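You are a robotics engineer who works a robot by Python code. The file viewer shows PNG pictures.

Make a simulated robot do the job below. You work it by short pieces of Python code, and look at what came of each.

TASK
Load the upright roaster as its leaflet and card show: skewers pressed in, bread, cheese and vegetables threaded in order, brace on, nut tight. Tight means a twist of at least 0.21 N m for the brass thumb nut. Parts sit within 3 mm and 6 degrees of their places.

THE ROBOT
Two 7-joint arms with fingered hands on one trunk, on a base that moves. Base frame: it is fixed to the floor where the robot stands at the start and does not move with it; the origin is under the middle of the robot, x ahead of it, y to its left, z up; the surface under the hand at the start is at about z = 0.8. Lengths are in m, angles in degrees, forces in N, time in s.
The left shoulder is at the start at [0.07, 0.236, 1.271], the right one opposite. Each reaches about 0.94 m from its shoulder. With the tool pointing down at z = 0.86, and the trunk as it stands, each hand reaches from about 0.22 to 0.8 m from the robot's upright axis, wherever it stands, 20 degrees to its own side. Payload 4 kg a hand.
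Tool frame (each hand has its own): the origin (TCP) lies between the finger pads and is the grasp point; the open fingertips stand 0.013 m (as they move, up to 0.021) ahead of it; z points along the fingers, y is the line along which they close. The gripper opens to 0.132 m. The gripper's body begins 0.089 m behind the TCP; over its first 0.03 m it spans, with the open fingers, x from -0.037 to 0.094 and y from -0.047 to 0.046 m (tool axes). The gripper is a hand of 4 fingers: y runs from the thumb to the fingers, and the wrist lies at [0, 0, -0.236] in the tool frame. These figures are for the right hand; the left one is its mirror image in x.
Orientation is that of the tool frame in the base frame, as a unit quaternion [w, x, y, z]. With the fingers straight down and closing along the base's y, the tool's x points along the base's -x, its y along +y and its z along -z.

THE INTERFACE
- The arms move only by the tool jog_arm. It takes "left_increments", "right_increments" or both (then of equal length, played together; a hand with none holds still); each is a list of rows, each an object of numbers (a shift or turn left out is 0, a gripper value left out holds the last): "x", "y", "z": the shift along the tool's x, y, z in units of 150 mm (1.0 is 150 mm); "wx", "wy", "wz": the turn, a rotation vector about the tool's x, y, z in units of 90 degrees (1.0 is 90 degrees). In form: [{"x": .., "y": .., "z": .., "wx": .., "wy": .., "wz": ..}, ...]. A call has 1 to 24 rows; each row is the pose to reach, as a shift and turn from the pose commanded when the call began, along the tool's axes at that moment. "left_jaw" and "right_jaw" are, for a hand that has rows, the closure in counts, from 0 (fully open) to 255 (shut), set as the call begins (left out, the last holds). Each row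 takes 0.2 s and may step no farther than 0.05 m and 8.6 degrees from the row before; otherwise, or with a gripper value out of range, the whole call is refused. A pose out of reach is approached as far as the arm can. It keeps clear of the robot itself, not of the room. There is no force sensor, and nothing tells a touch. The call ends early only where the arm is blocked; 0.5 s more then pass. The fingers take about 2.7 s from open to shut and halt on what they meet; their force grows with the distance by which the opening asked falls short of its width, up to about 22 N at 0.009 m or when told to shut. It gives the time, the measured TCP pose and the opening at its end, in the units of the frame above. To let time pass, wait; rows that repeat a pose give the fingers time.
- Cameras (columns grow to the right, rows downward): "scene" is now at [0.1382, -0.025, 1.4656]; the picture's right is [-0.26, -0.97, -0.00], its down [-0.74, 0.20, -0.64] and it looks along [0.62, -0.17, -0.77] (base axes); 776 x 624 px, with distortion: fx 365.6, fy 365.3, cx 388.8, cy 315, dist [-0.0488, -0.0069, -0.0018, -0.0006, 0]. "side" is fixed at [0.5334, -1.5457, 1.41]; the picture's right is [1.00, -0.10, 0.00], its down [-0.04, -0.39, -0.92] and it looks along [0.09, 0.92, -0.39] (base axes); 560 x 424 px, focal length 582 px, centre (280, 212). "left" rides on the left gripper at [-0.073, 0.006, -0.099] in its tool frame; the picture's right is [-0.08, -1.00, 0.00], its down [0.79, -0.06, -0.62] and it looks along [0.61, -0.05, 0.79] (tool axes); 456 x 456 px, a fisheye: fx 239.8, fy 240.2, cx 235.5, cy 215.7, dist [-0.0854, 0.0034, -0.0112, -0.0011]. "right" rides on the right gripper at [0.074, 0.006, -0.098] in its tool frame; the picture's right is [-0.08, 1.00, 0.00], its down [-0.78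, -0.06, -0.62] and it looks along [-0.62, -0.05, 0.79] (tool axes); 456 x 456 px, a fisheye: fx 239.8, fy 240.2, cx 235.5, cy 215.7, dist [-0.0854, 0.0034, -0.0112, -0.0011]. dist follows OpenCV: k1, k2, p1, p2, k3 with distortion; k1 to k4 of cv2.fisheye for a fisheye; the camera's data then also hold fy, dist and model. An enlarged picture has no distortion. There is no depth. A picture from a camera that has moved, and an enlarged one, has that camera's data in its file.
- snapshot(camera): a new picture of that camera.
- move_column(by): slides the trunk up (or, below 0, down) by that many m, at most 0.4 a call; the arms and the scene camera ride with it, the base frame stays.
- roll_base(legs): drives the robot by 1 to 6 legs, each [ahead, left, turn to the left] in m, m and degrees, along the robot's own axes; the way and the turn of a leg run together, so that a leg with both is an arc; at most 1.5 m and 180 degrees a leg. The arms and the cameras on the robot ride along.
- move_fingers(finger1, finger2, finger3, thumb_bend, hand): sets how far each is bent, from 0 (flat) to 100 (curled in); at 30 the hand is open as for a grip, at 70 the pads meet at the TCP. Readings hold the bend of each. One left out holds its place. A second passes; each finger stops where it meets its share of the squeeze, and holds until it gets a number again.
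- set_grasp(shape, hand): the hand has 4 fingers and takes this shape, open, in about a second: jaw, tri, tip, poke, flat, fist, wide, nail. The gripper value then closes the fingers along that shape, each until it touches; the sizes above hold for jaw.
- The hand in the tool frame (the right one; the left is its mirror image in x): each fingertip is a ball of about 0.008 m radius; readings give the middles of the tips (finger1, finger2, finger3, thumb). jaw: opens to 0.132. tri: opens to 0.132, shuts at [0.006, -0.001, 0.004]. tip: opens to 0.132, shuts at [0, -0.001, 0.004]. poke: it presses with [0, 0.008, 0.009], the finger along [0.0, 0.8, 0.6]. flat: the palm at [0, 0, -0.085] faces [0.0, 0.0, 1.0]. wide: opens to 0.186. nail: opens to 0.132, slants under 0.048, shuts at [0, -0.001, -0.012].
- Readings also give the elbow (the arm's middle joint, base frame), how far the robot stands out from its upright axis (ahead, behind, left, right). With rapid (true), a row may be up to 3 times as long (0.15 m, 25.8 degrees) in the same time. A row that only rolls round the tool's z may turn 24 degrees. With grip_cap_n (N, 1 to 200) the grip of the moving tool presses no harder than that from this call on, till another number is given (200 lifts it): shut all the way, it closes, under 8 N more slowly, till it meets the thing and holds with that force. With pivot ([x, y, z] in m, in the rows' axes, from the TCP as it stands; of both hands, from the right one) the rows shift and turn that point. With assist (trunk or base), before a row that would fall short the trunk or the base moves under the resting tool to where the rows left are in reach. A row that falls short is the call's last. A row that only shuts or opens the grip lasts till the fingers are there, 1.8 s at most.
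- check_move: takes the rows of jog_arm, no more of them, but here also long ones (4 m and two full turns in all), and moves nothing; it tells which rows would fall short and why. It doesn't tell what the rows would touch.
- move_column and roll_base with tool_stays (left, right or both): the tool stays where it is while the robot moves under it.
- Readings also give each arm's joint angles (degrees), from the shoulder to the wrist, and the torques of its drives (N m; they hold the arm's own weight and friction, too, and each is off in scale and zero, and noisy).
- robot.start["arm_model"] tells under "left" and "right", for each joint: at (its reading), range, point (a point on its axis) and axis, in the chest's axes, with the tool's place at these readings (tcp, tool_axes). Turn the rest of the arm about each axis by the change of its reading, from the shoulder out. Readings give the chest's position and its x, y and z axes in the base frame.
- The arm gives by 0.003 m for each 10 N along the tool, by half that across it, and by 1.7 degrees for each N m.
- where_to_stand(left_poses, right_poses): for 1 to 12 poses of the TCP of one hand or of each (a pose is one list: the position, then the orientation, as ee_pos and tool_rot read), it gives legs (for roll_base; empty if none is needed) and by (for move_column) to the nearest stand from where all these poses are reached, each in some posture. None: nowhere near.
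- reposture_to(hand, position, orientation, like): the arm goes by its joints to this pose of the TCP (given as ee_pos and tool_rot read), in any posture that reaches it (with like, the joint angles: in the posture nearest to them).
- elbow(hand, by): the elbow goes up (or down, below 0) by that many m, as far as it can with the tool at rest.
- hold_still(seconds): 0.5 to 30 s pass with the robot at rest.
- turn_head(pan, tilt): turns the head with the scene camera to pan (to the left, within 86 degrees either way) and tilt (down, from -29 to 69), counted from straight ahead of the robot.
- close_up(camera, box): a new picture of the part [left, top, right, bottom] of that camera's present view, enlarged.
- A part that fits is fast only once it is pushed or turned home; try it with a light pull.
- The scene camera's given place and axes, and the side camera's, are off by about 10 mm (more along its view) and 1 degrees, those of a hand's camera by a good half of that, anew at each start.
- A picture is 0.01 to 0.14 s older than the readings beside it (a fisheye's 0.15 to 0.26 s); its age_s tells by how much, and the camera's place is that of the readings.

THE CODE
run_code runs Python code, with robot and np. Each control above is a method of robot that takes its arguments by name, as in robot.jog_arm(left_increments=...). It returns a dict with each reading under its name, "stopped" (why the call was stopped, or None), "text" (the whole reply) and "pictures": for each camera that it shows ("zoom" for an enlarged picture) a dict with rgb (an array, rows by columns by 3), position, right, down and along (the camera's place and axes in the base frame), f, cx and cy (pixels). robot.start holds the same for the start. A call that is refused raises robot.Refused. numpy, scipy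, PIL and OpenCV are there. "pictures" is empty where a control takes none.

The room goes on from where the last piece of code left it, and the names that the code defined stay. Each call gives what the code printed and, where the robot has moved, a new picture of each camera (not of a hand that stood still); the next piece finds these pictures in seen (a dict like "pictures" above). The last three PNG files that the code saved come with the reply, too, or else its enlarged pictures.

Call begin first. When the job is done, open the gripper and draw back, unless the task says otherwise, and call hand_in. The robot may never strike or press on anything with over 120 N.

Request:
begin()

```text
The code runs in /workdir/runs/start0.
time_s: 0.0
left_ee_pos: [0.4853, -0.0076, 1.1274]
left_tool_rot: [0.0, 0.0, 1.0, 0.001]
left_finger_gap: 0.1316
left_shape: jaw
left_bend: [30.0, 30.0, 30.0, 30.0]
left_fingertips: [[-0.0228, 0.0739, 0.0056], [0.0, 0.0737, 0.0049], [0.0234, 0.0747, 0.0054], [0.0001, -0.0762, 0.0039]]
left_joint angles: [126.6, 8.8, -107.0, 96.4, -75.0, 34.6, -93.2]
left_joint torques: [21.42, 4.05, 8.27, -3.69, -0.11, -0.06, 0.01]
left_elbow: [0.355, 0.2591, 1.4713]
right_ee_pos: [0.4205, -0.465, 1.1327]
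right_tool_rot: [-0.001, 0.0, 1.0, 0.001]
right_finger_gap: 0.1318
right_shape: jaw
right_bend: [30.0, 30.0, 30.0, 30.0]
right_fingertips: [[0.0227, 0.0736, 0.0059], [-0.0008, 0.0743, 0.0049], [-0.0226, 0.0742, 0.0047], [0.0001, -0.0753, 0.004]]
right_joint angles: [-8.4, 124.6, 12.4, 110.4, -78.5, 32.5, 30.2]
right_joint torques: [10.26, 16.57, 4.37, -2.07, -0.39, 0.06, 0.29]
right_elbow: [0.1295, -0.5179, 1.4666]
trunk travel left (down, up): [-0.75, 0.19]
robot x, y, heading: [-0.0012, -0.0006, 0.1]
stands out: [0.586, 0.288, 0.32, 0.603]
chest position: [0.0041, -0.0027, 1.2703]
chest axes: [[1.0, 0.0, -0.003], [0.0, 1.0, 0.0017], [0.003, -0.0017, 1.0]]
head pan, tilt: [-15.1, 49.9]
at 0 s; pictures: scene, right, left, side
```

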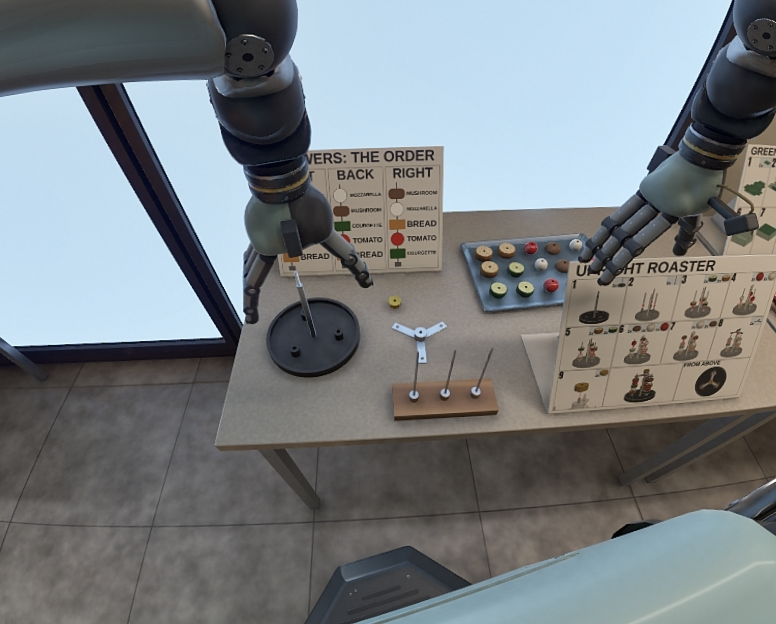

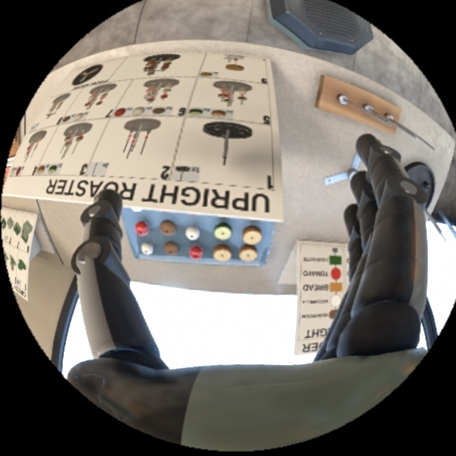

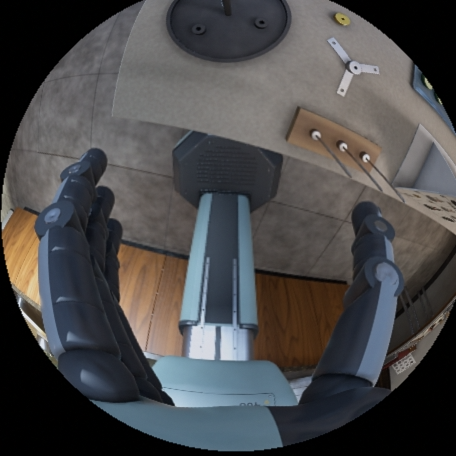

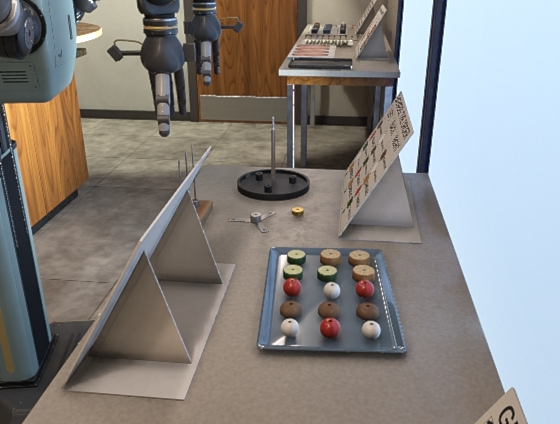

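```python
import time
print(robot.start.keys())
print(robot.start['arm_model'])
from PIL import Image
def save(p,name):
    Image.fromarray(np.asarray(p['rgb']).astype('uint8')).save(name)
r=robot.close_up(camera='scene',box=[545,250,776,420]); save(r['pictures']['zoom'],'a.png')
print({k:v for k,v in r['pictures']['zoom'].items() if k!='rgb'}, r['pictures']['zoom']['rgb'].shape)
r=robot.close_up(camera='scene',box=[270,140,460,285]); save(r['pictures']['zoom'],'b.png')
r=robot.close_up(camera='scene',box=[255,260,505,430]); save(r['pictures']['zoom'],'c.png')
```

```text
dict_keys(['stopped', 'text', 'time_s', 'left_ee_pos', 'left_tool_rot', 'left_finger_gap', 'left_shape', 'left_bend', 'left_fingertips', 'left_joint angles', 'left_joint torques', 'left_elbow', 'right_ee_pos', 'right_tool_rot', 'right_finger_gap', 'right_shape', 'right_bend', 'right_fingertips', 'right_joint angles', 'right_joint torques', 'right_elbow', 'trunk travel left (down, up)', 'robot x, y, heading', 'stands out', 'chest position', 'chest axes', 'head pan, tilt', 'pictures', 'arm_model'])
{'left': {'at': [126.6, 8.77, -106.98, 96.38, -75.01, 34.58, -93.2], 'range': [[-66.0, 170.0], [-23.0, 147.0], [-147.0, 147.0], [2.0, 144.0], [-84.0, 84.0], [-115.0, 115.0], [-172.0, 172.0]], 'point': [[0.0662, 0.1644, 0.0002], [0.0662, 0.2376, 0.0001], [0.1487, 0.2536, 0.0617], [0.3503, 0.2612, 0.201], [0.4326, -0.0053, 0.1601], [0.4773, -0.003, 0.0957], [0.4776, -0.0031, 0.0407]], 'axis': [[0.0, -1.0, 0.0017], [-0.5986, 0.0013, 0.801], [-0.7917, -0.1534, -0.5914], [0.5369, 0.2874, -0.7932], [-0.8192, -0.0473, -0.5716], [-0.056, 0.9984, -0.0024], [-0.0049, 0.0021, 1.0]], 'slides': [False, False, False, False, False, False, False], 'tcp': [0.4785, -0.0035, -0.1407], 'tool_axes': [[-1.0, -0.0002, -0.0049], [-0.0001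, 1.0, -0.0021], [0.0049, -0.0021, -1.0]]}, 'right': {'at': [-8.36, 124.63, 12.36, 110.43, -78.54, 32.46, 30.23], 'range': [[-66.0, 170.0], [-23.0, 147.0], [-147.0, 147.0], [2.0, 144.0], [-84.0, 84.0], [-115.0, 115.0], [-172.0, 172.0]], 'point': [[0.0661, -0.1602, 0.0007], [0.0661, -0.2334, 0.0009], [0.0746, -0.3191, 0.0596], [0.1254, -0.5151, 0.1978], [0.3912, -0.4256, 0.1688], [0.4127, -0.4621, 0.1028], [0.413, -0.4623, 0.0478]], 'axis': [[0.0, -1.0, 0.0017], [-0.9898, 0.0002, 0.1424], [0.0809, -0.8219, 0.5638], [-0.0974, 0.5564, 0.8252], [0.4221, -0.7277, 0.5405], [0.8639, 0.5036, 0.0032], [0.0051, -0.0024, -1.0]], 'slides': [False, False, False, False, False, False, False], 'tcp': [0.4139, -0.4627, -0.1335], 'tool_axes': [[-1.0, -0.0001, -0.0051], [-0.0001, 1.0, -0.0024], [0.0051, -0.0024, -1.0]]}}
{'position': array([ 0.1382, -0.025 ,  1.4656]), 'right': array([-2.605e-01, -9.655e-01, -8.000e-04]), 'down': array([-0.7406,  0.2004, -0.6413]), 'along': array([ 0.6193, -0.1665, -0.7673]), 'f': 1062.5, 'cx': -458.8, 'cy': 246.6, 'age_s': 0.035} (628, 776, 3)
at 0 s; pictures: a.png, b.png, c.png
```

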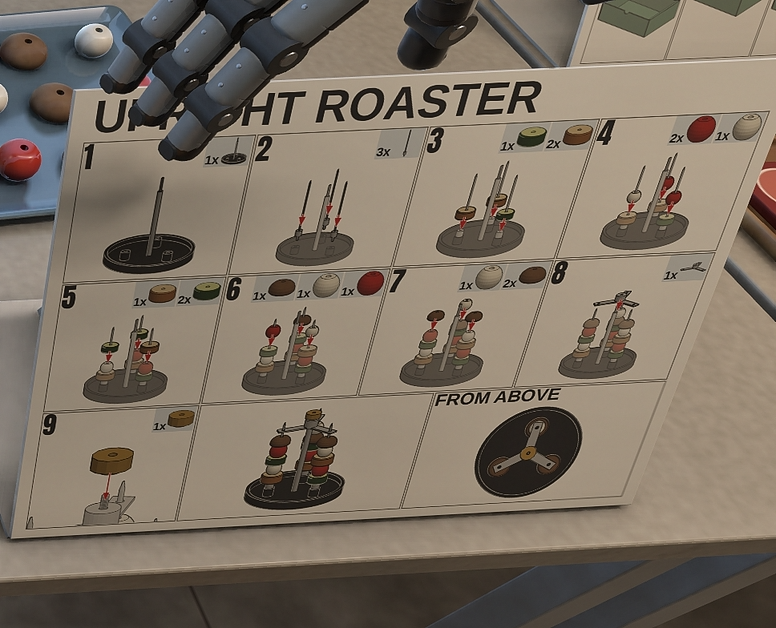

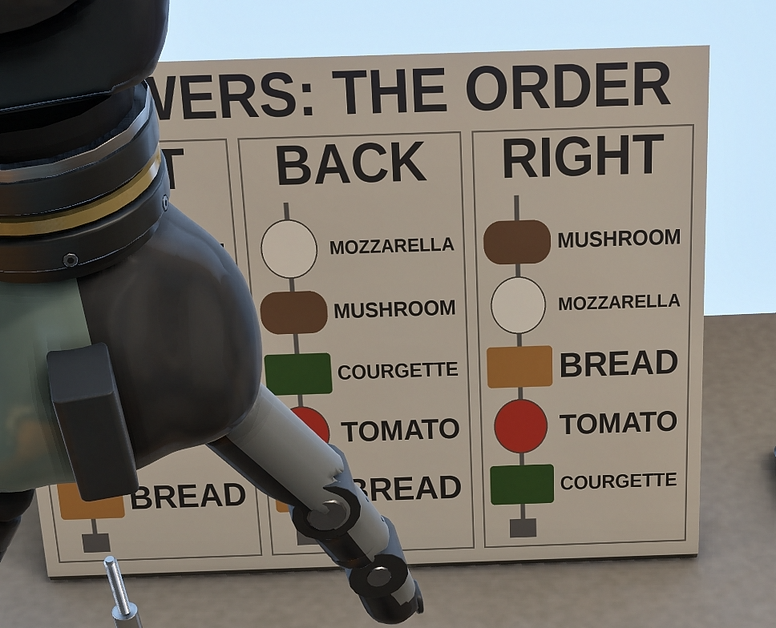

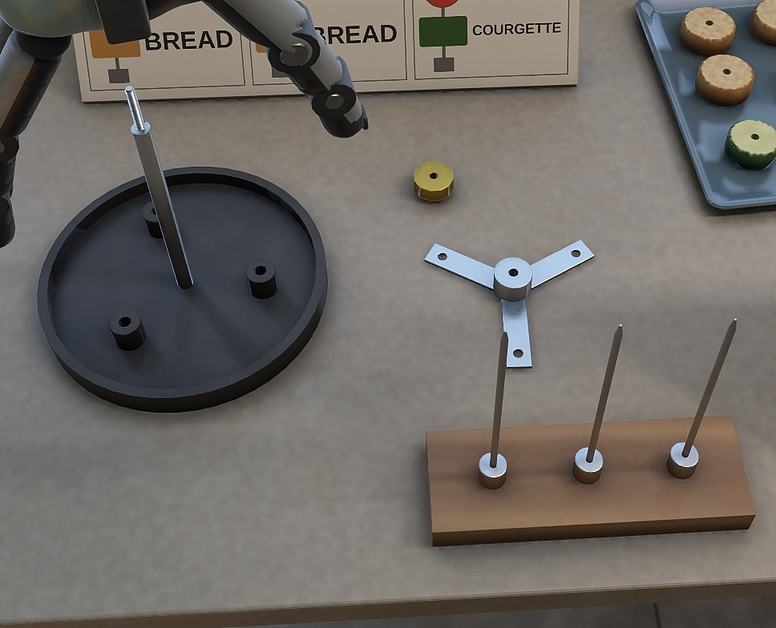

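```python
r=robot.close_up(camera='scene',box=[555,275,675,370]); save(r['pictures']['zoom'],'a.png')
r=robot.close_up(camera='scene',box=[656,265,776,360]); save(r['pictures']['zoom'],'b.png')
r=robot.close_up(camera='scene',box=[545,350,675,420]); save(r['pictures']['zoom'],'c.png')
```

```text
at 0 s; pictures: a.png, b.png, c.png
```

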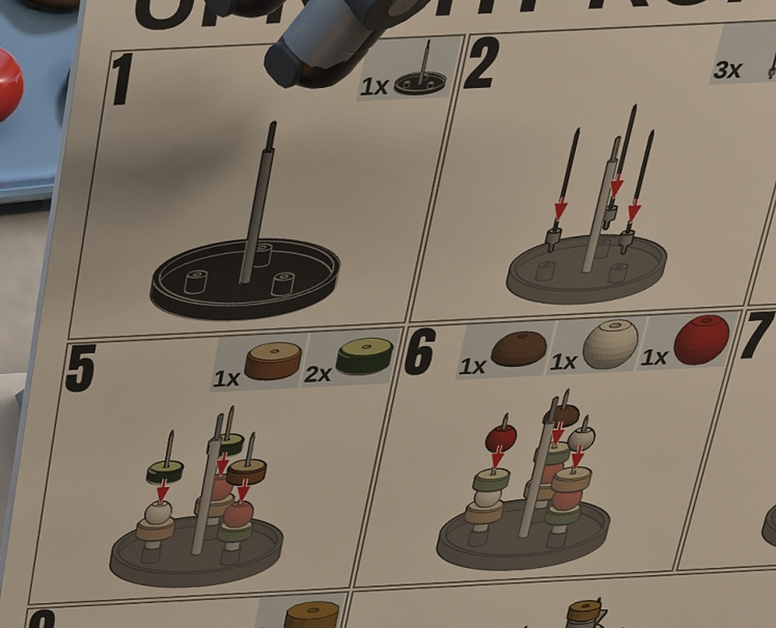

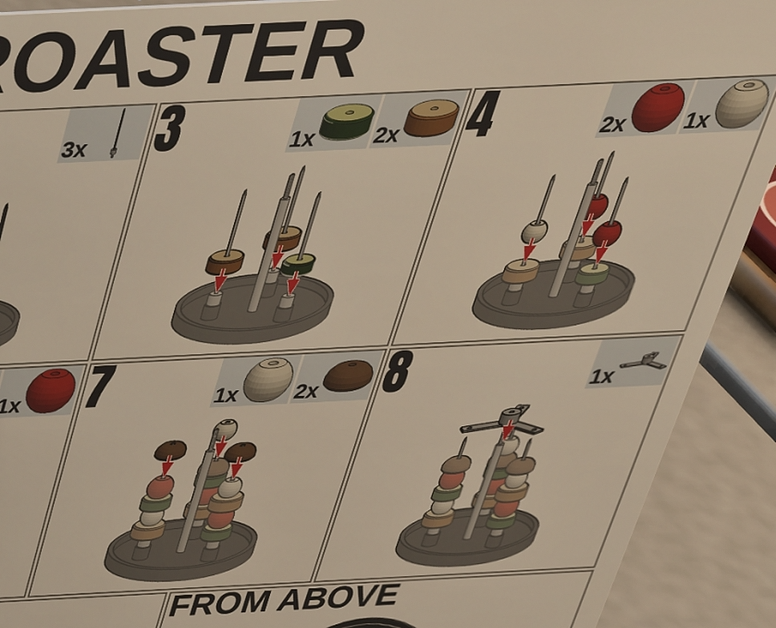

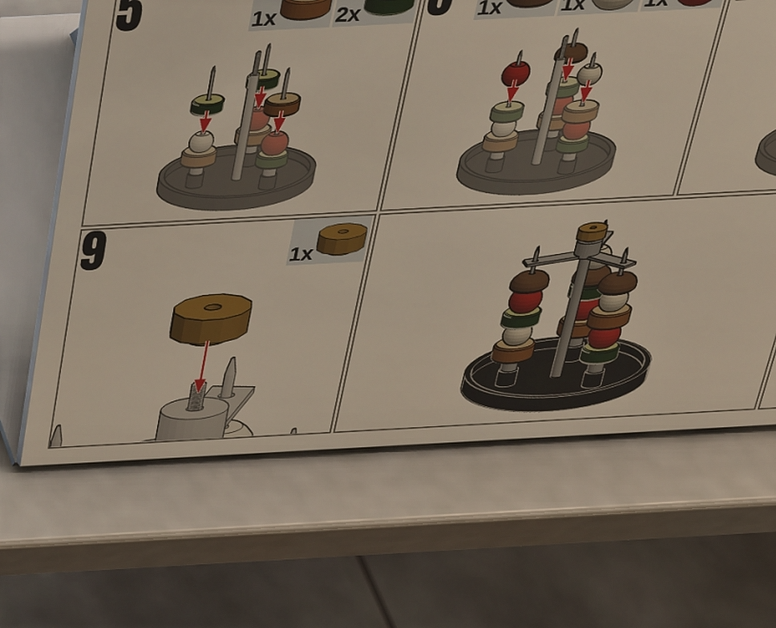

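```python
import cv2, pickle, os
from scipy.spatial.transform import Rotation as Rot
from scipy.optimize import least_squares
from PIL import ImageDraw
np.set_printoptions(precision=4,suppress=True,linewidth=160)
A=np.array
def q2R(q): return Rot.from_quat([q[1],q[2],q[3],q[0]]).as_matrix()
def R2q(R):
    q=Rot.from_matrix(R).as_quat(); return [float(q[3]),float(q[0]),float(q[1]),float(q[2])]
def rv(v): return Rot.from_rotvec(v).as_matrix()
def Rz(d): return rv([0,0,np.radians(d)])
def Ry(d): return rv([0,np.radians(d),0])
def Rx(d): return rv([np.radians(d),0,0])
for k,p in robot.start['pictures'].items():
    print(k,{a:b for a,b in p.items() if a!='rgb'})
def camR(p):
    M=np.stack([p['right'],p['down'],p['along']],1); u,s,vt=np.linalg.svd(M); return u@vt
def undist(p,uv):
    uv=np.asarray(uv,float).reshape(-1,1,2)
    K=A([[p['f'],0,p['cx']],[0,p.get('fy',p['f']),p['cy']],[0,0,1.]])
    if 'dist' not in p: n=(uv[:,0]-[p['cx'],p['cy']])/p['f']
    elif len(p['dist'])==4: n=cv2.fisheye.undistortPoints(uv,K,A(p['dist'],float))[:,0]
    else: n=cv2.undistortPointsIter(uv,K,A(p['dist'],float),None,None,(3,50,1e-9))[:,0]
    d=np.c_[n,np.ones(len(n))]; return d/np.linalg.norm(d,axis=1,keepdims=True)
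def onz0(p,uv,z):
    d=undist(p,uv)@camR(p).T; o=A(p['position']); return o+d*((z-o[2])/d[:,2])[:,None]
S0=robot.start['pictures']
for n,uv,z in [('roaster',(313,335),.81),('nut',(394,300),.81),('brace',(420,333),.81),('sk1',(414,395),.83),('sk3',(476,391),.83),('bread',(484,252),.82),('mozz',(576,244),.82),('tabFL',(216,446),.8),('tabF',(700,418),.8),('cardR',(442,270),.8),('cardL',(280,276),.8),('leafL',(549,413),.8),('leafR',(738,397),.8),('leafbackL',(522,336),.8)]:
    print(n,onz0(S0['scene'],uv,z))
r=robot.close_up(camera='side',box=[160,100,340,240]); save(r['pictures']['zoom'],'a.png')
r=robot.close_up(camera='side',box=[240,235,420,365]); save(r['pictures']['zoom'],'b.png')
r=robot.close_up(camera='side',box=[90,0,270,140]); save(r['pictures']['zoom'],'c.png')
print(r['text'])
```

```text
scene {'position': array([ 0.1382, -0.025 ,  1.4656]), 'right': array([-0.2605, -0.9655, -0.0008]), 'down': array([-0.7406,  0.2004, -0.6413]), 'along': array([ 0.6193, -0.1665, -0.7673]), 'f': 365.6, 'cx': 388.8, 'cy': 315.0, 'fy': 365.3, 'dist': array([-0.0488, -0.0069, -0.0018, -0.0006,  0.    ]), 'model': 'radial', 'age_s': 0.035}
right {'position': array([ 0.3462, -0.4606,  1.2303]), 'right': array([0.0761, 0.9971, 0.001 ]), 'down': array([ 0.7851, -0.0606,  0.6164]), 'along': array([ 0.6147, -0.0461, -0.7875]), 'f': 239.8, 'cx': 235.5, 'cy': 215.7, 'fy': 240.2, 'dist': array([-0.0854,  0.0034, -0.0112, -0.0011]), 'model': 'fisheye', 'age_s': 0.233}
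left {'position': array([ 0.5591, -0.0002,  1.2274]), 'right': array([ 0.0782, -0.997 , -0.0006]), 'down': array([-0.785 , -0.0619,  0.6163]), 'along': array([-0.6146, -0.0478, -0.7874]), 'f': 239.8, 'cx': 235.5, 'cy': 215.7, 'fy': 240.2, 'dist': array([-0.0854,  0.0034, -0.0112, -0.0011]), 'model': 'fisheye', 'age_s': 0.205}
side {'position': array([ 0.5334, -1.5457,  1.41  ]), 'right': array([ 0.9953, -0.0969,  0.    ]), 'down': array([-0.038 , -0.3904, -0.9199]), 'along': array([ 0.0891,  0.9155, -0.3922]), 'f': 582.5, 'cx': 280.0, 'cy': 212.0, 'age_s': 0.038}
roaster [[0.6552 0.0119 0.81  ]]
nut [[ 0.7098 -0.1917  0.81  ]]
brace [[ 0.5981 -0.2212  0.81  ]]
sk1 [[ 0.445  -0.1574  0.83  ]]
sk3 [[ 0.4213 -0.2761  0.83  ]]
bread [[ 0.8063 -0.4712  0.82  ]]
mozz [[ 0.7719 -0.738   0.82  ]]
tabFL [[0.4527 0.2222 0.8   ]]
tabF [[ 0.2519 -0.7001  0.8   ]]
cardR [[ 0.7887 -0.346   0.8   ]]
cardL [[0.8782 0.0708 0.8   ]]
leafL [[ 0.3509 -0.4074  0.8   ]]
leafR [[ 0.2636 -0.821   0.8   ]]
leafbackL [[ 0.5356 -0.4462  0.8   ]]
3.03 times; it has an f, cx and cy of its own
at 0 s; pictures: a.png, b.png, c.png
```

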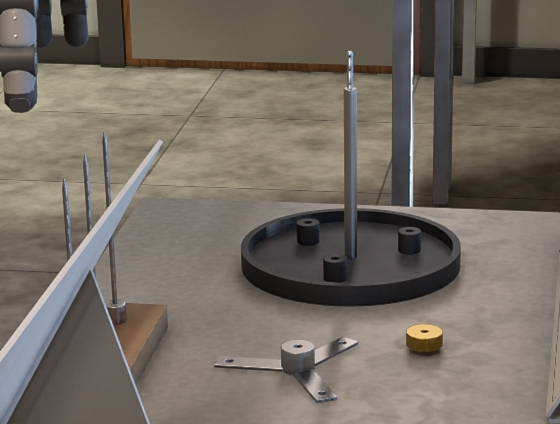

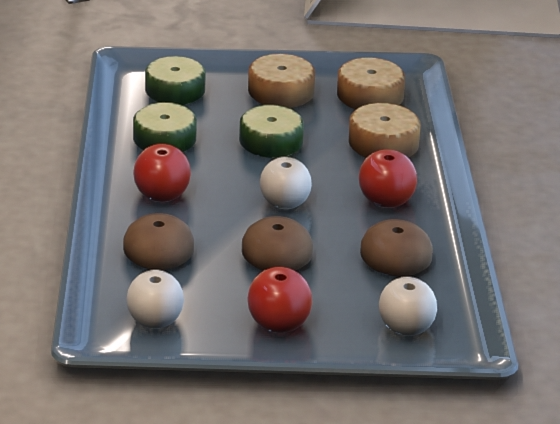

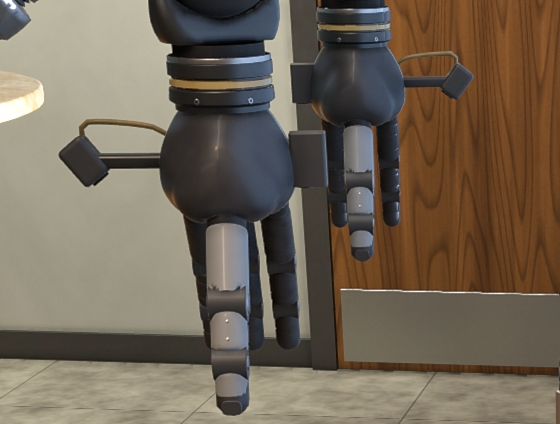

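```python
RD=np.diag([-1.,1,-1])
CMD={h:[A(robot.start[h+'_ee_pos'],float),RD.copy()] for h in('left','right')}
LAST=[robot.start]
LOG=[]
def meas(h,r=None):
    r=r or LAST[0]; return A(r[h+'_ee_pos'],float),q2R(r[h+'_tool_rot'])
def ang(Ra,Rb): return np.degrees(np.linalg.norm(Rot.from_matrix(Ra.T@Rb).as_rotvec()))
def mkrow(p0,R0,p,R):
    d=R0.T@(p-p0)/0.15; w=Rot.from_matrix(R0.T@R).as_rotvec()/(np.pi/2)
    return dict(x=float(d[0]),y=float(d[1]),z=float(d[2]),wx=float(w[0]),wy=float(w[1]),wz=float(w[2]))
def interp(p0,R0,p1,R1,ds=0.03,da=6):
    w=Rot.from_matrix(R0.T@R1).as_rotvec()
    n=max(1,int(np.ceil(max(np.linalg.norm(p1-p0)/ds,np.degrees(np.linalg.norm(w))/da)-1e-9)))
    return [(p0+(p1-p0)*i/n,R0@rv(w*i/n)) for i in range(1,n+1)]
class Stop(Exception): pass
def play(h,poses,jaw=None,cap=None,strict=True):
    r=None
    for i in range(0,len(poses),20):
        ch=poses[i:i+20]; p0,R0=CMD[h]
        kw={h+'_increments':[mkrow(p0,R0,p,R) for p,R in ch]}
        if jaw is not None and i==0: kw[h+'_jaw']=jaw
        if cap is not None and i==0: kw['grip_cap_n']=cap
        r=robot.jog_arm(**kw); LAST[0]=r
        CMD[h]=[ch[-1][0].copy(),ch[-1][1].copy()]
        pm,Rm=meas(h)
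        LOG.append((h,CMD[h][0].copy(),CMD[h][1].copy(),{k:v for k,v in r.items() if k!='pictures'},{c:{a:b for a,b in p.items() if a!='rgb'} for c,p in r['pictures'].items()}))
        if r['stopped']:
            print('STOPPED',r['stopped'],'cmd',CMD[h][0],'meas',pm); CMD[h]=[pm,Rm]
            if strict: raise Stop(r['stopped'])
            return r
    return r
def go(h,p=None,R=None,ds=0.03,da=6,jaw=None,cap=None,strict=True,d=None):
    p0,R0=CMD[h]
    p=p0.copy() if p is None else A(p,float)
    if d is not None: p=p+A(d,float)
    R=R0 if R is None else R
    return play(h,interp(p0,R0,p,R,ds,da),jaw,cap,strict)
def st(h):
    r=LAST[0]; pm,Rm=meas(h)
    print(h,'t',r['time_s'],'meas',pm,'err mm',((pm-CMD[h][0])*1000).round(1),'deg',np.degrees(Rot.from_matrix(Rm@CMD[h][1].T).as_rotvec()).round(2),'gap',r[h+'_finger_gap'],'q',r[h+'_joint angles'],'elb',r[h+'_elbow'],'tau',r[h+'_joint torques'])
VIEWS={}
def keep(name,cam,box=None):
    r=robot.snapshot(camera=cam) if box is None else robot.close_up(camera=cam,box=[int(round(b)) for b in box])
    p=dict(r['pictures'][cam if box is None else 'zoom']); p['cam']=cam; VIEWS[name]=p; return p
for c,p in S0.items():
    VIEWS['s0_'+c]=dict(p,cam=c)
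r=go('left',d=[-0.05,0.30,0.05]); st('left'); print(r['text']); print(r['pictures'].keys())
save(keep('card','scene',[270,140,460,285]),'a.png')
```

```text
left t 3.3 meas [0.432  0.2942 1.1777] err mm [-3.3  1.8  0.3] deg [0.11 0.   0.  ] gap 0.1316 q [154.6, 47.2, -133.0, 118.4, -81.0, 39.1, -121.9] elb [0.1996, 0.4742, 1.491] tau [14.34, -3.7, 7.88, -3.95, -0.21, -0.09, -0.02]
time_s: 3.3
left_ee_pos: [0.432, 0.2942, 1.1777]
left_tool_rot: [0.0, 0.0, 1.0, 0.001]
left_finger_gap: 0.1316
left_shape: jaw
left_bend: [30.0, 30.0, 30.0, 30.0]
left_fingertips: [[-0.0228, 0.0739, 0.0056], [0.0, 0.0737, 0.0049], [0.0234, 0.0747, 0.0054], [0.0001, -0.0762, 0.0039]]
left_joint angles: [154.6, 47.2, -133.0, 118.4, -81.0, 39.1, -121.9]
left_joint torques: [14.34, -3.7, 7.88, -3.95, -0.21, -0.09, -0.02]
left_elbow: [0.1996, 0.4742, 1.491]
right_ee_pos: [0.4199, -0.4658, 1.1338]
right_tool_rot: [-0.001, 0.0, 1.0, 0.001]
right_finger_gap: 0.1318
right_shape: jaw
right_bend: [30.0, 30.0, 30.0, 30.0]
right_fingertips: [[0.0227, 0.0736, 0.0059], [-0.0008, 0.0743, 0.0049], [-0.0226, 0.0742, 0.0047], [0.0001, -0.0753, 0.004]]
right_joint angles: [-8.6, 124.6, 12.3, 110.2, -78.4, 32.4, 30.0]
right_joint torques: [9.82, 16.26, 4.43, -2.49, -0.36, 0.07, 0.29]
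right_elbow: [0.1282, -0.5201, 1.465]
left joints allow a turn about the tool's z of: [50.0, -290.0]
trunk travel left (down, up): [-0.75, 0.19]
robot x, y, heading: [-0.0012, -0.0006, 0.1]
stands out: [0.534, 0.288, 0.556, 0.601]
chest position: [0.0019, 0.0006, 1.2723]
chest axes: [[1.0, 0.0001, -0.0025], [-0.0001, 1.0, 0.0004], [0.0025, -0.0004, 1.0]]
head pan, tilt: [-15.1, 49.9]
dict_keys([])
at 3 s; pictures: scene, left, side, a.png
```

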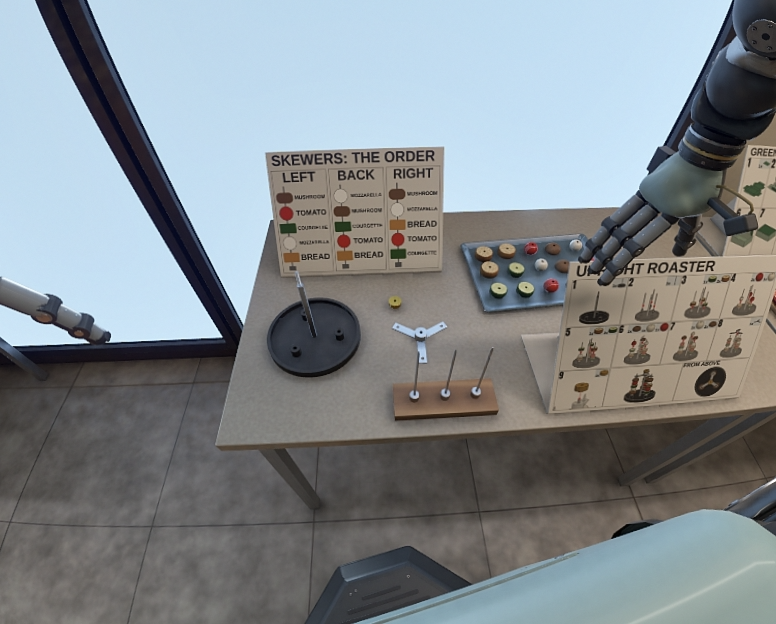

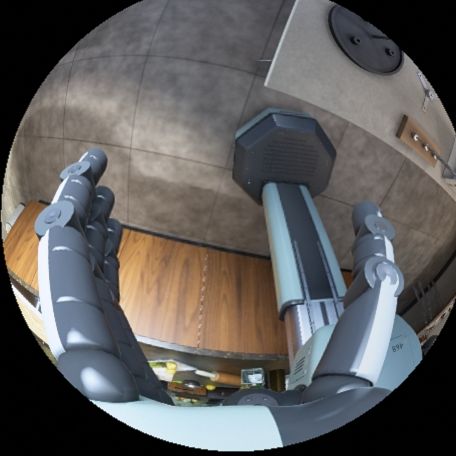

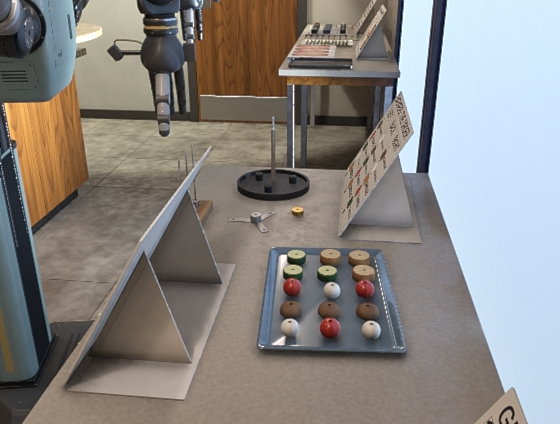

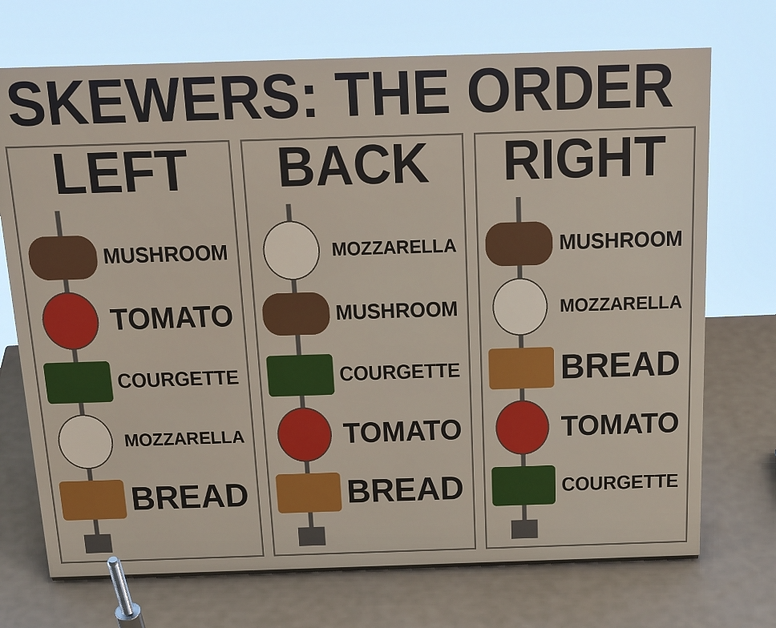

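```python
r=go('right',[0.55,-0.42,1.13],Rz(90)@RD); st('right'); print([l for l in r['text'].split('\n') if 'allow' in l])
def proj0(p,X):
    X=np.atleast_2d(X); c=(X-A(p['position']))@camR(p)
    K=A([[p['f'],0,p['cx']],[0,p.get('fy',p['f']),p['cy']],[0,0,1.]])
    if 'dist' not in p: return c[:,:2]/c[:,2:]*p['f']+[p['cx'],p['cy']]
    if len(p['dist'])==4: return cv2.fisheye.projectPoints(c.reshape(-1,1,3),np.zeros(3),np.zeros(3),K,A(p['dist'],float))[0][:,0]
    return cv2.projectPoints(c,np.zeros(3),np.zeros(3),K,A(p['dist'],float))[0][:,0]
def tile(ims,name,cols=None):
    ims=[np.asarray(i['rgb'] if isinstance(i,dict) else i).astype('uint8') for i in ims]
    cols=cols or len(ims); H=max(i.shape[0] for i in ims); W=max(i.shape[1] for i in ims)
    rows=(len(ims)+cols-1)//cols; out=np.zeros((rows*H,cols*W,3),'uint8')
    for k,i in enumerate(ims): out[k//cols*H:k//cols*H+i.shape[0],k%cols*W:k%cols*W+i.shape[1]]=i
    Image.fromarray(out).save(name)
u=proj0(S0['side'],CMD['right'][0]+[0,0,0.06])[0]; box=[u[0]-75,max(0,u[1]-57),u[0]+75,max(0,u[1]-57)+114]
ims=[];ims2=[]
for sh in ['jaw','tri','tip','nail']:
    robot.set_grasp(shape=sh,hand='right')
    r=play('right',[CMD['right']]*8,jaw=185)
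    print(sh,r['right_finger_gap'],r['right_bend'],r['right_fingertips'])
    ims.append(keep('t','side',box)); ims2.append(keep('t','right'))
tile(ims,'a.png',2); tile(ims2,'b.png',2)
```

```text
right t 7.6 meas [ 0.5506 -0.4201  1.131 ] err mm [ 0.6 -0.1  1. ] deg [ 0.08 -0.08  0.  ] gap 0.1318 q [-33.6, 141.4, 23.6, 88.9, -67.4, 40.9, -56.2] elb [0.2506, -0.444, 1.4906] tau [16.83, 10.22, 3.34, -3.31, -0.48, 0.03, 0.3]
["right joints allow a turn about the tool's z of: [230.0, -120.0]"]
jaw 0.0376 [59.0, 59.0, 59.0, 59.0] [[0.0227, 0.0263, 0.0042], [0.0002, 0.026, 0.0047], [-0.0228, 0.0256, 0.0052], [0.0, -0.0275, 0.0031]]
tri 0.0371 [59.0, 59.0, 2.0, 59.0] [[0.0228, 0.0263, 0.0039], [0.0004, 0.0262, 0.0052], [-0.0228, 0.1012, -0.0097], [-0.0001, -0.028, 0.003]]
tip 0.0366 [2.0, 59.0, 2.0, 58.0] [[0.0239, 0.1013, -0.0106], [-0.0005, 0.0255, 0.0049], [-0.0227, 0.1019, -0.0121], [0.0003, -0.028, 0.0028]]
nail 0.0363 [1.0, 64.0, 2.0, 47.0] [[0.0227, 0.1031, -0.0109], [0.0009, 0.0255, -0.011], [-0.0235, 0.1005, -0.0109], [0.0002, -0.0284, -0.0119]]
at 27 s; pictures: scene, right, side, a.png, b.png
```

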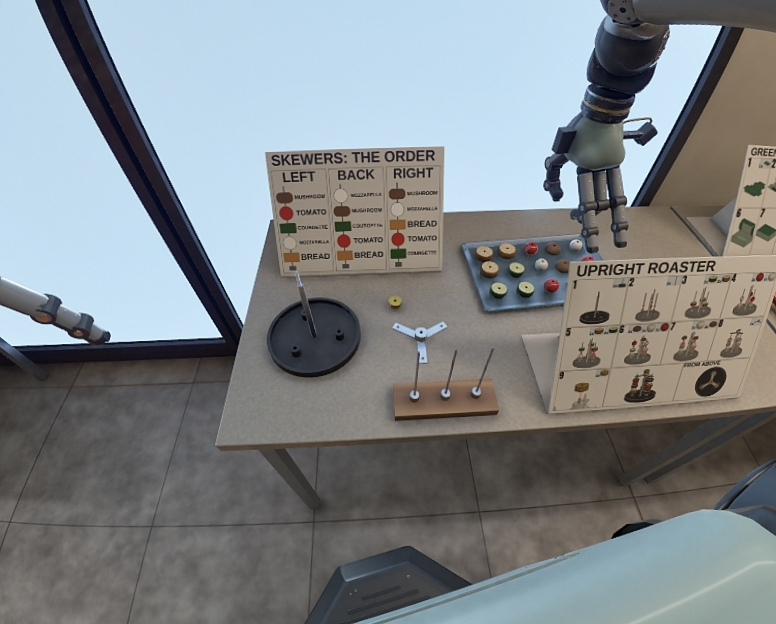

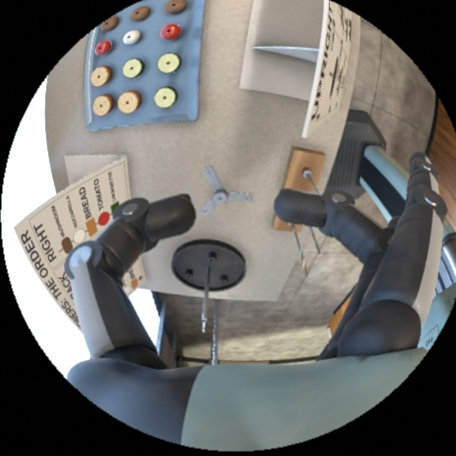

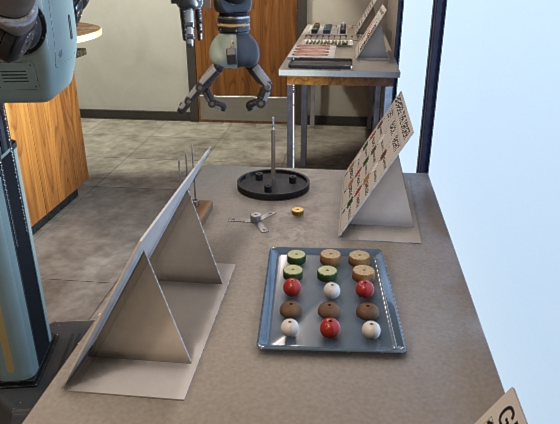

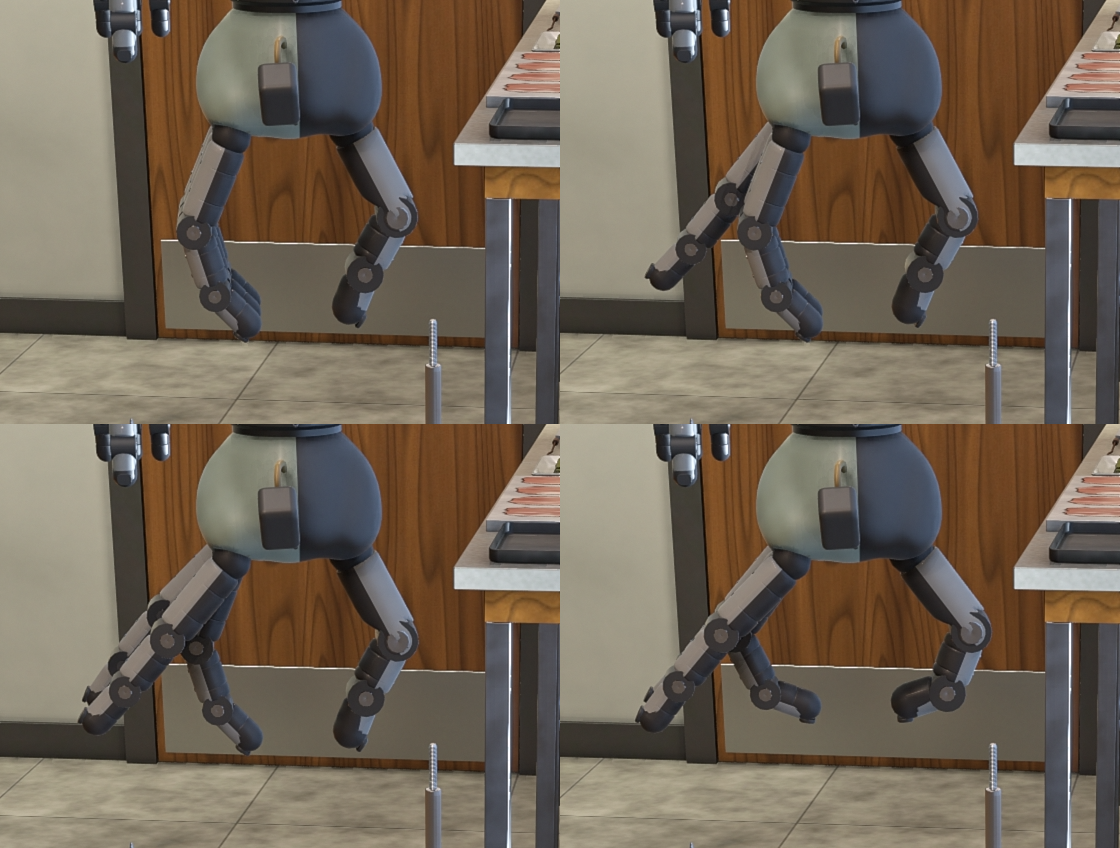

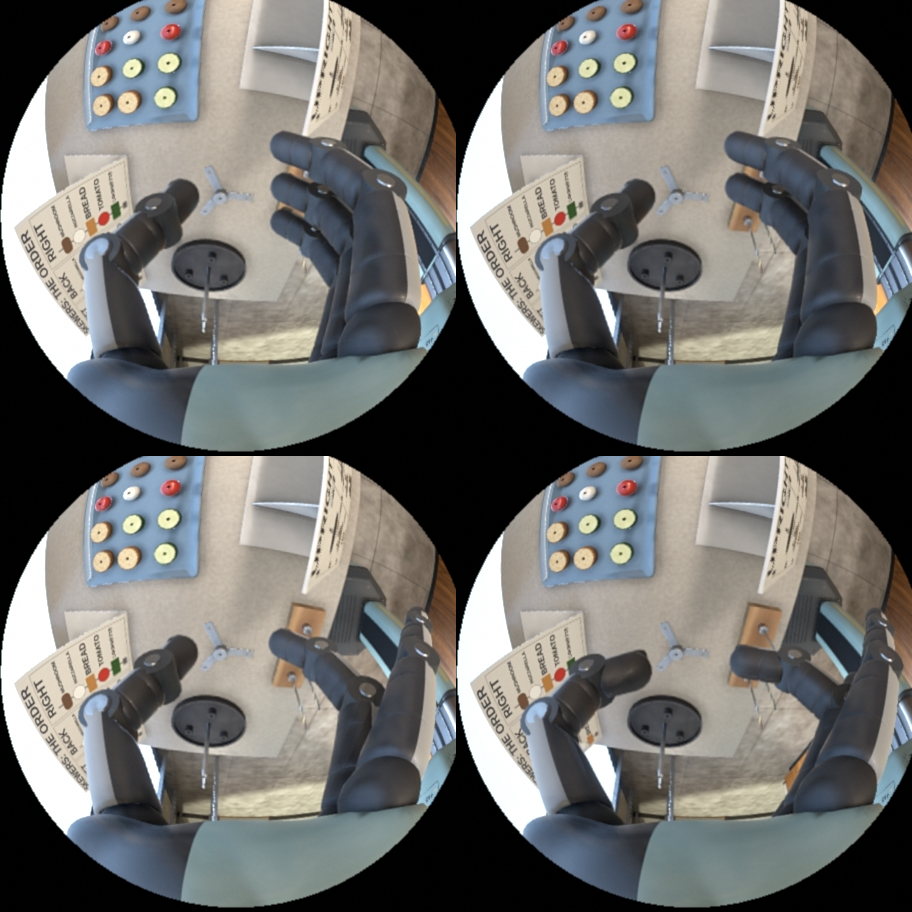

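```python
robot.set_grasp(shape='jaw',hand='right')
ims=[];ims2=[]
r=robot.move_fingers(finger1=55,finger2=55,finger3=55,thumb_bend=55,hand='right'); print(r['time_s'],r['right_bend'],r['right_fingertips'],r['right_finger_gap'])
for b in [0,15,70,80,90,100]:
    r=robot.move_fingers(finger1=b,finger3=b,hand='right'); LAST[0]=r
    print(b,r['time_s'],r['right_bend'],r['right_fingertips'],r['right_finger_gap'],r['right_shape'])
    if b>=70: ims.append(keep('t','side',box)); ims2.append(keep('t','right'))
tile(ims,'a.png',2); tile(ims2,'b.png',2)
```

```text
29.0 [47.0, 48.0, 35.0, 37.0] [[0.0234, 0.0441, 0.009], [0.0002, 0.044, 0.0085], [-0.0231, 0.0642, 0.0102], [-0.0004, -0.0547, 0.0077]] 0.087
0 30.3 [17.0, 55.0, 6.0, 55.0] [[0.0231, 0.0878, -0.0045], [0.0001, 0.0328, 0.0053], [-0.0234, 0.0964, -0.0069], [0.0, -0.0345, 0.0036]] 0.1102 fingers
15 31.3 [15.0, 55.0, 14.0, 55.0] [[0.0229, 0.0896, -0.0019], [0.0001, 0.0328, 0.0053], [-0.0227, 0.0907, -0.0028], [-0.0002, -0.034, 0.0039]] 0.1108 fingers
70 32.6 [46.0, 55.0, 44.0, 55.0] [[0.0241, 0.0464, 0.012], [0.0001, 0.0328, 0.0053], [-0.0233, 0.0483, 0.0114], [-0.0002, -0.034, 0.0039]] 0.0687 fingers
80 33.9 [74.0, 55.0, 72.0, 55.0] [[0.0235, -0.0007, 0.0013], [0.0001, 0.0328, 0.0053], [-0.0229, 0.002, 0.0036], [-0.0002, -0.034, 0.0039]] 0.0259 fingers
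90 35.2 [86.0, 55.0, 84.0, 55.0] [[0.0237, -0.0171, -0.0181], [0.0001, 0.0328, 0.0053], [-0.023, -0.0152, -0.0123], [0.0002, -0.0341, 0.0039]] 0.0209 fingers
100 36.5 [98.0, 55.0, 95.0, 40.0] [[0.0233, -0.0224, -0.0392], [0.0001, 0.0328, 0.0053], [-0.0232, -0.023, -0.034], [-0.0002, -0.0333, 0.0035]] 0.0334 fingers
at 36 s; pictures: scene, side, a.png, b.png
```

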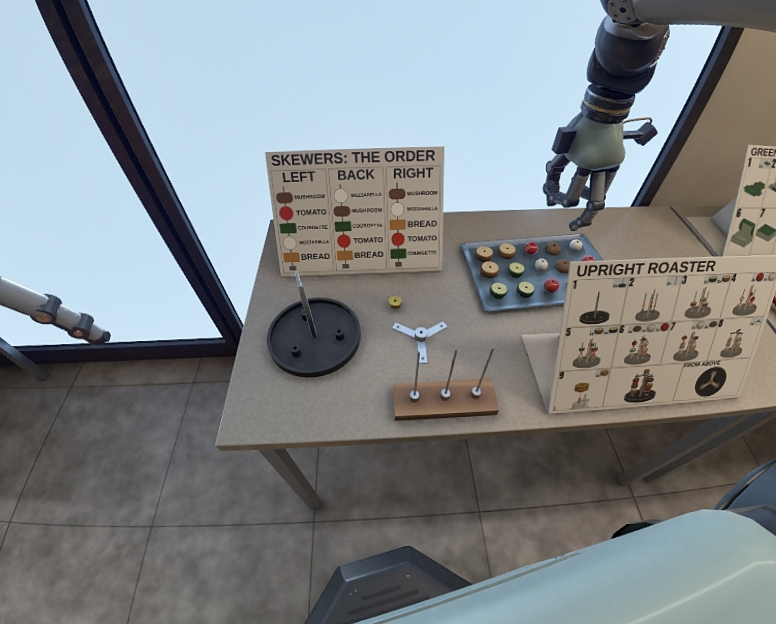

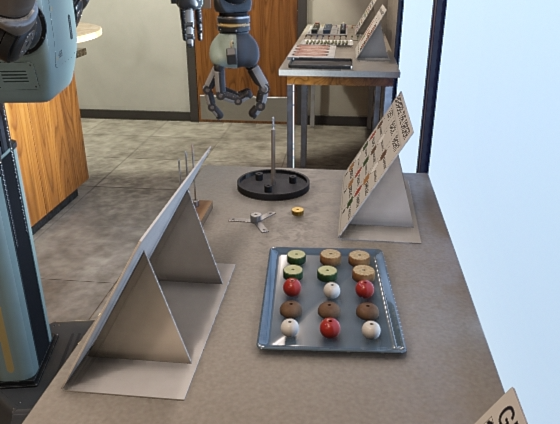

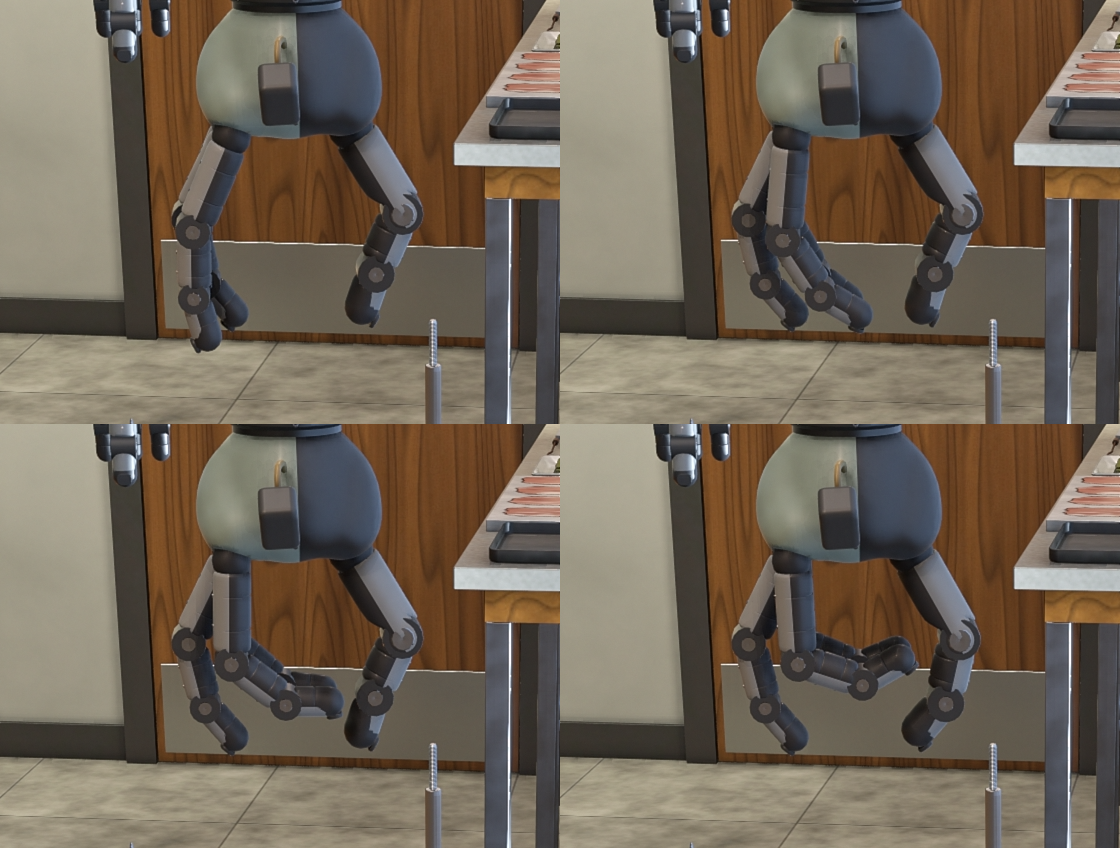

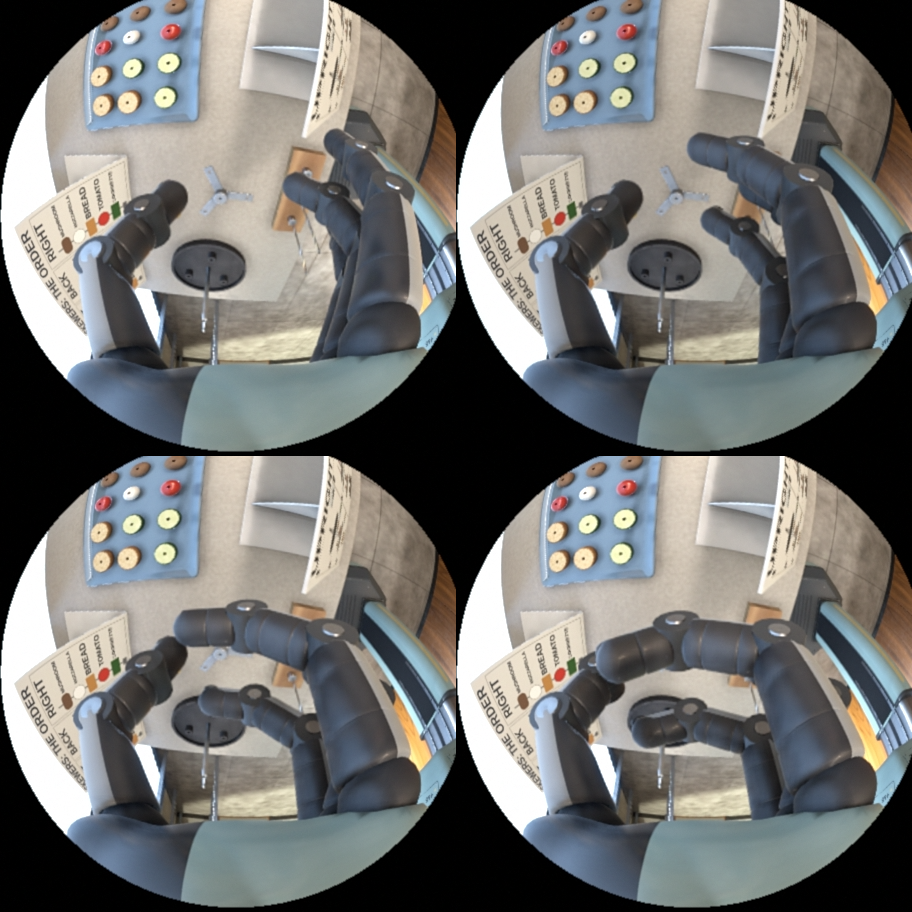

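```python
def lean(az,t,h='right'):
    a,t=np.radians(az),np.radians(t)
    z=-A([np.sin(t)*np.cos(a),np.sin(t)*np.sin(a),np.cos(t)]); x=A([np.cos(t)*np.cos(a),np.cos(t)*np.sin(a),-np.sin(t)])
    if h=='left': x=-x
    return np.stack([x,np.cross(z,x),z],1)
r=robot.set_grasp(shape='tip',hand='right'); LAST[0]=r
def P(p,R): return [float(v) for v in p]+R2q(R)
poses=[P([0.806,-0.471,0.815],lean(120,35)),P([0.77,-0.74,0.815],lean(100,35)),P([0.63,-0.71,0.815],lean(90,35)),P([0.445,-0.157,0.83],lean(90,35)),P([0.42,-0.276,0.83],lean(90,35)),
 P([0.712,0.02,0.84],lean(315,35)),P([0.712,0.02,1.02],lean(315,35)),P([0.62,0.055,0.84],lean(160,35)),P([0.62,0.055,1.02],lean(160,35)),P([0.635,-0.045,0.84],lean(230,35)),P([0.655,0.01,1.02],lean(180,0))]
r=robot.where_to_stand(right_poses=poses); print(r['text'])
save(keep('t','scene',[180,400,776,624]),'a.png')
for l in LOG[:3]: print(l[4])
```

```text
legs: [[0.075, -0.3, 0.0], [0.0, 0.0, 90.0]]
by: 0.0
{}
{}
{}
at 37 s; pictures: scene, right, side, a.png
```

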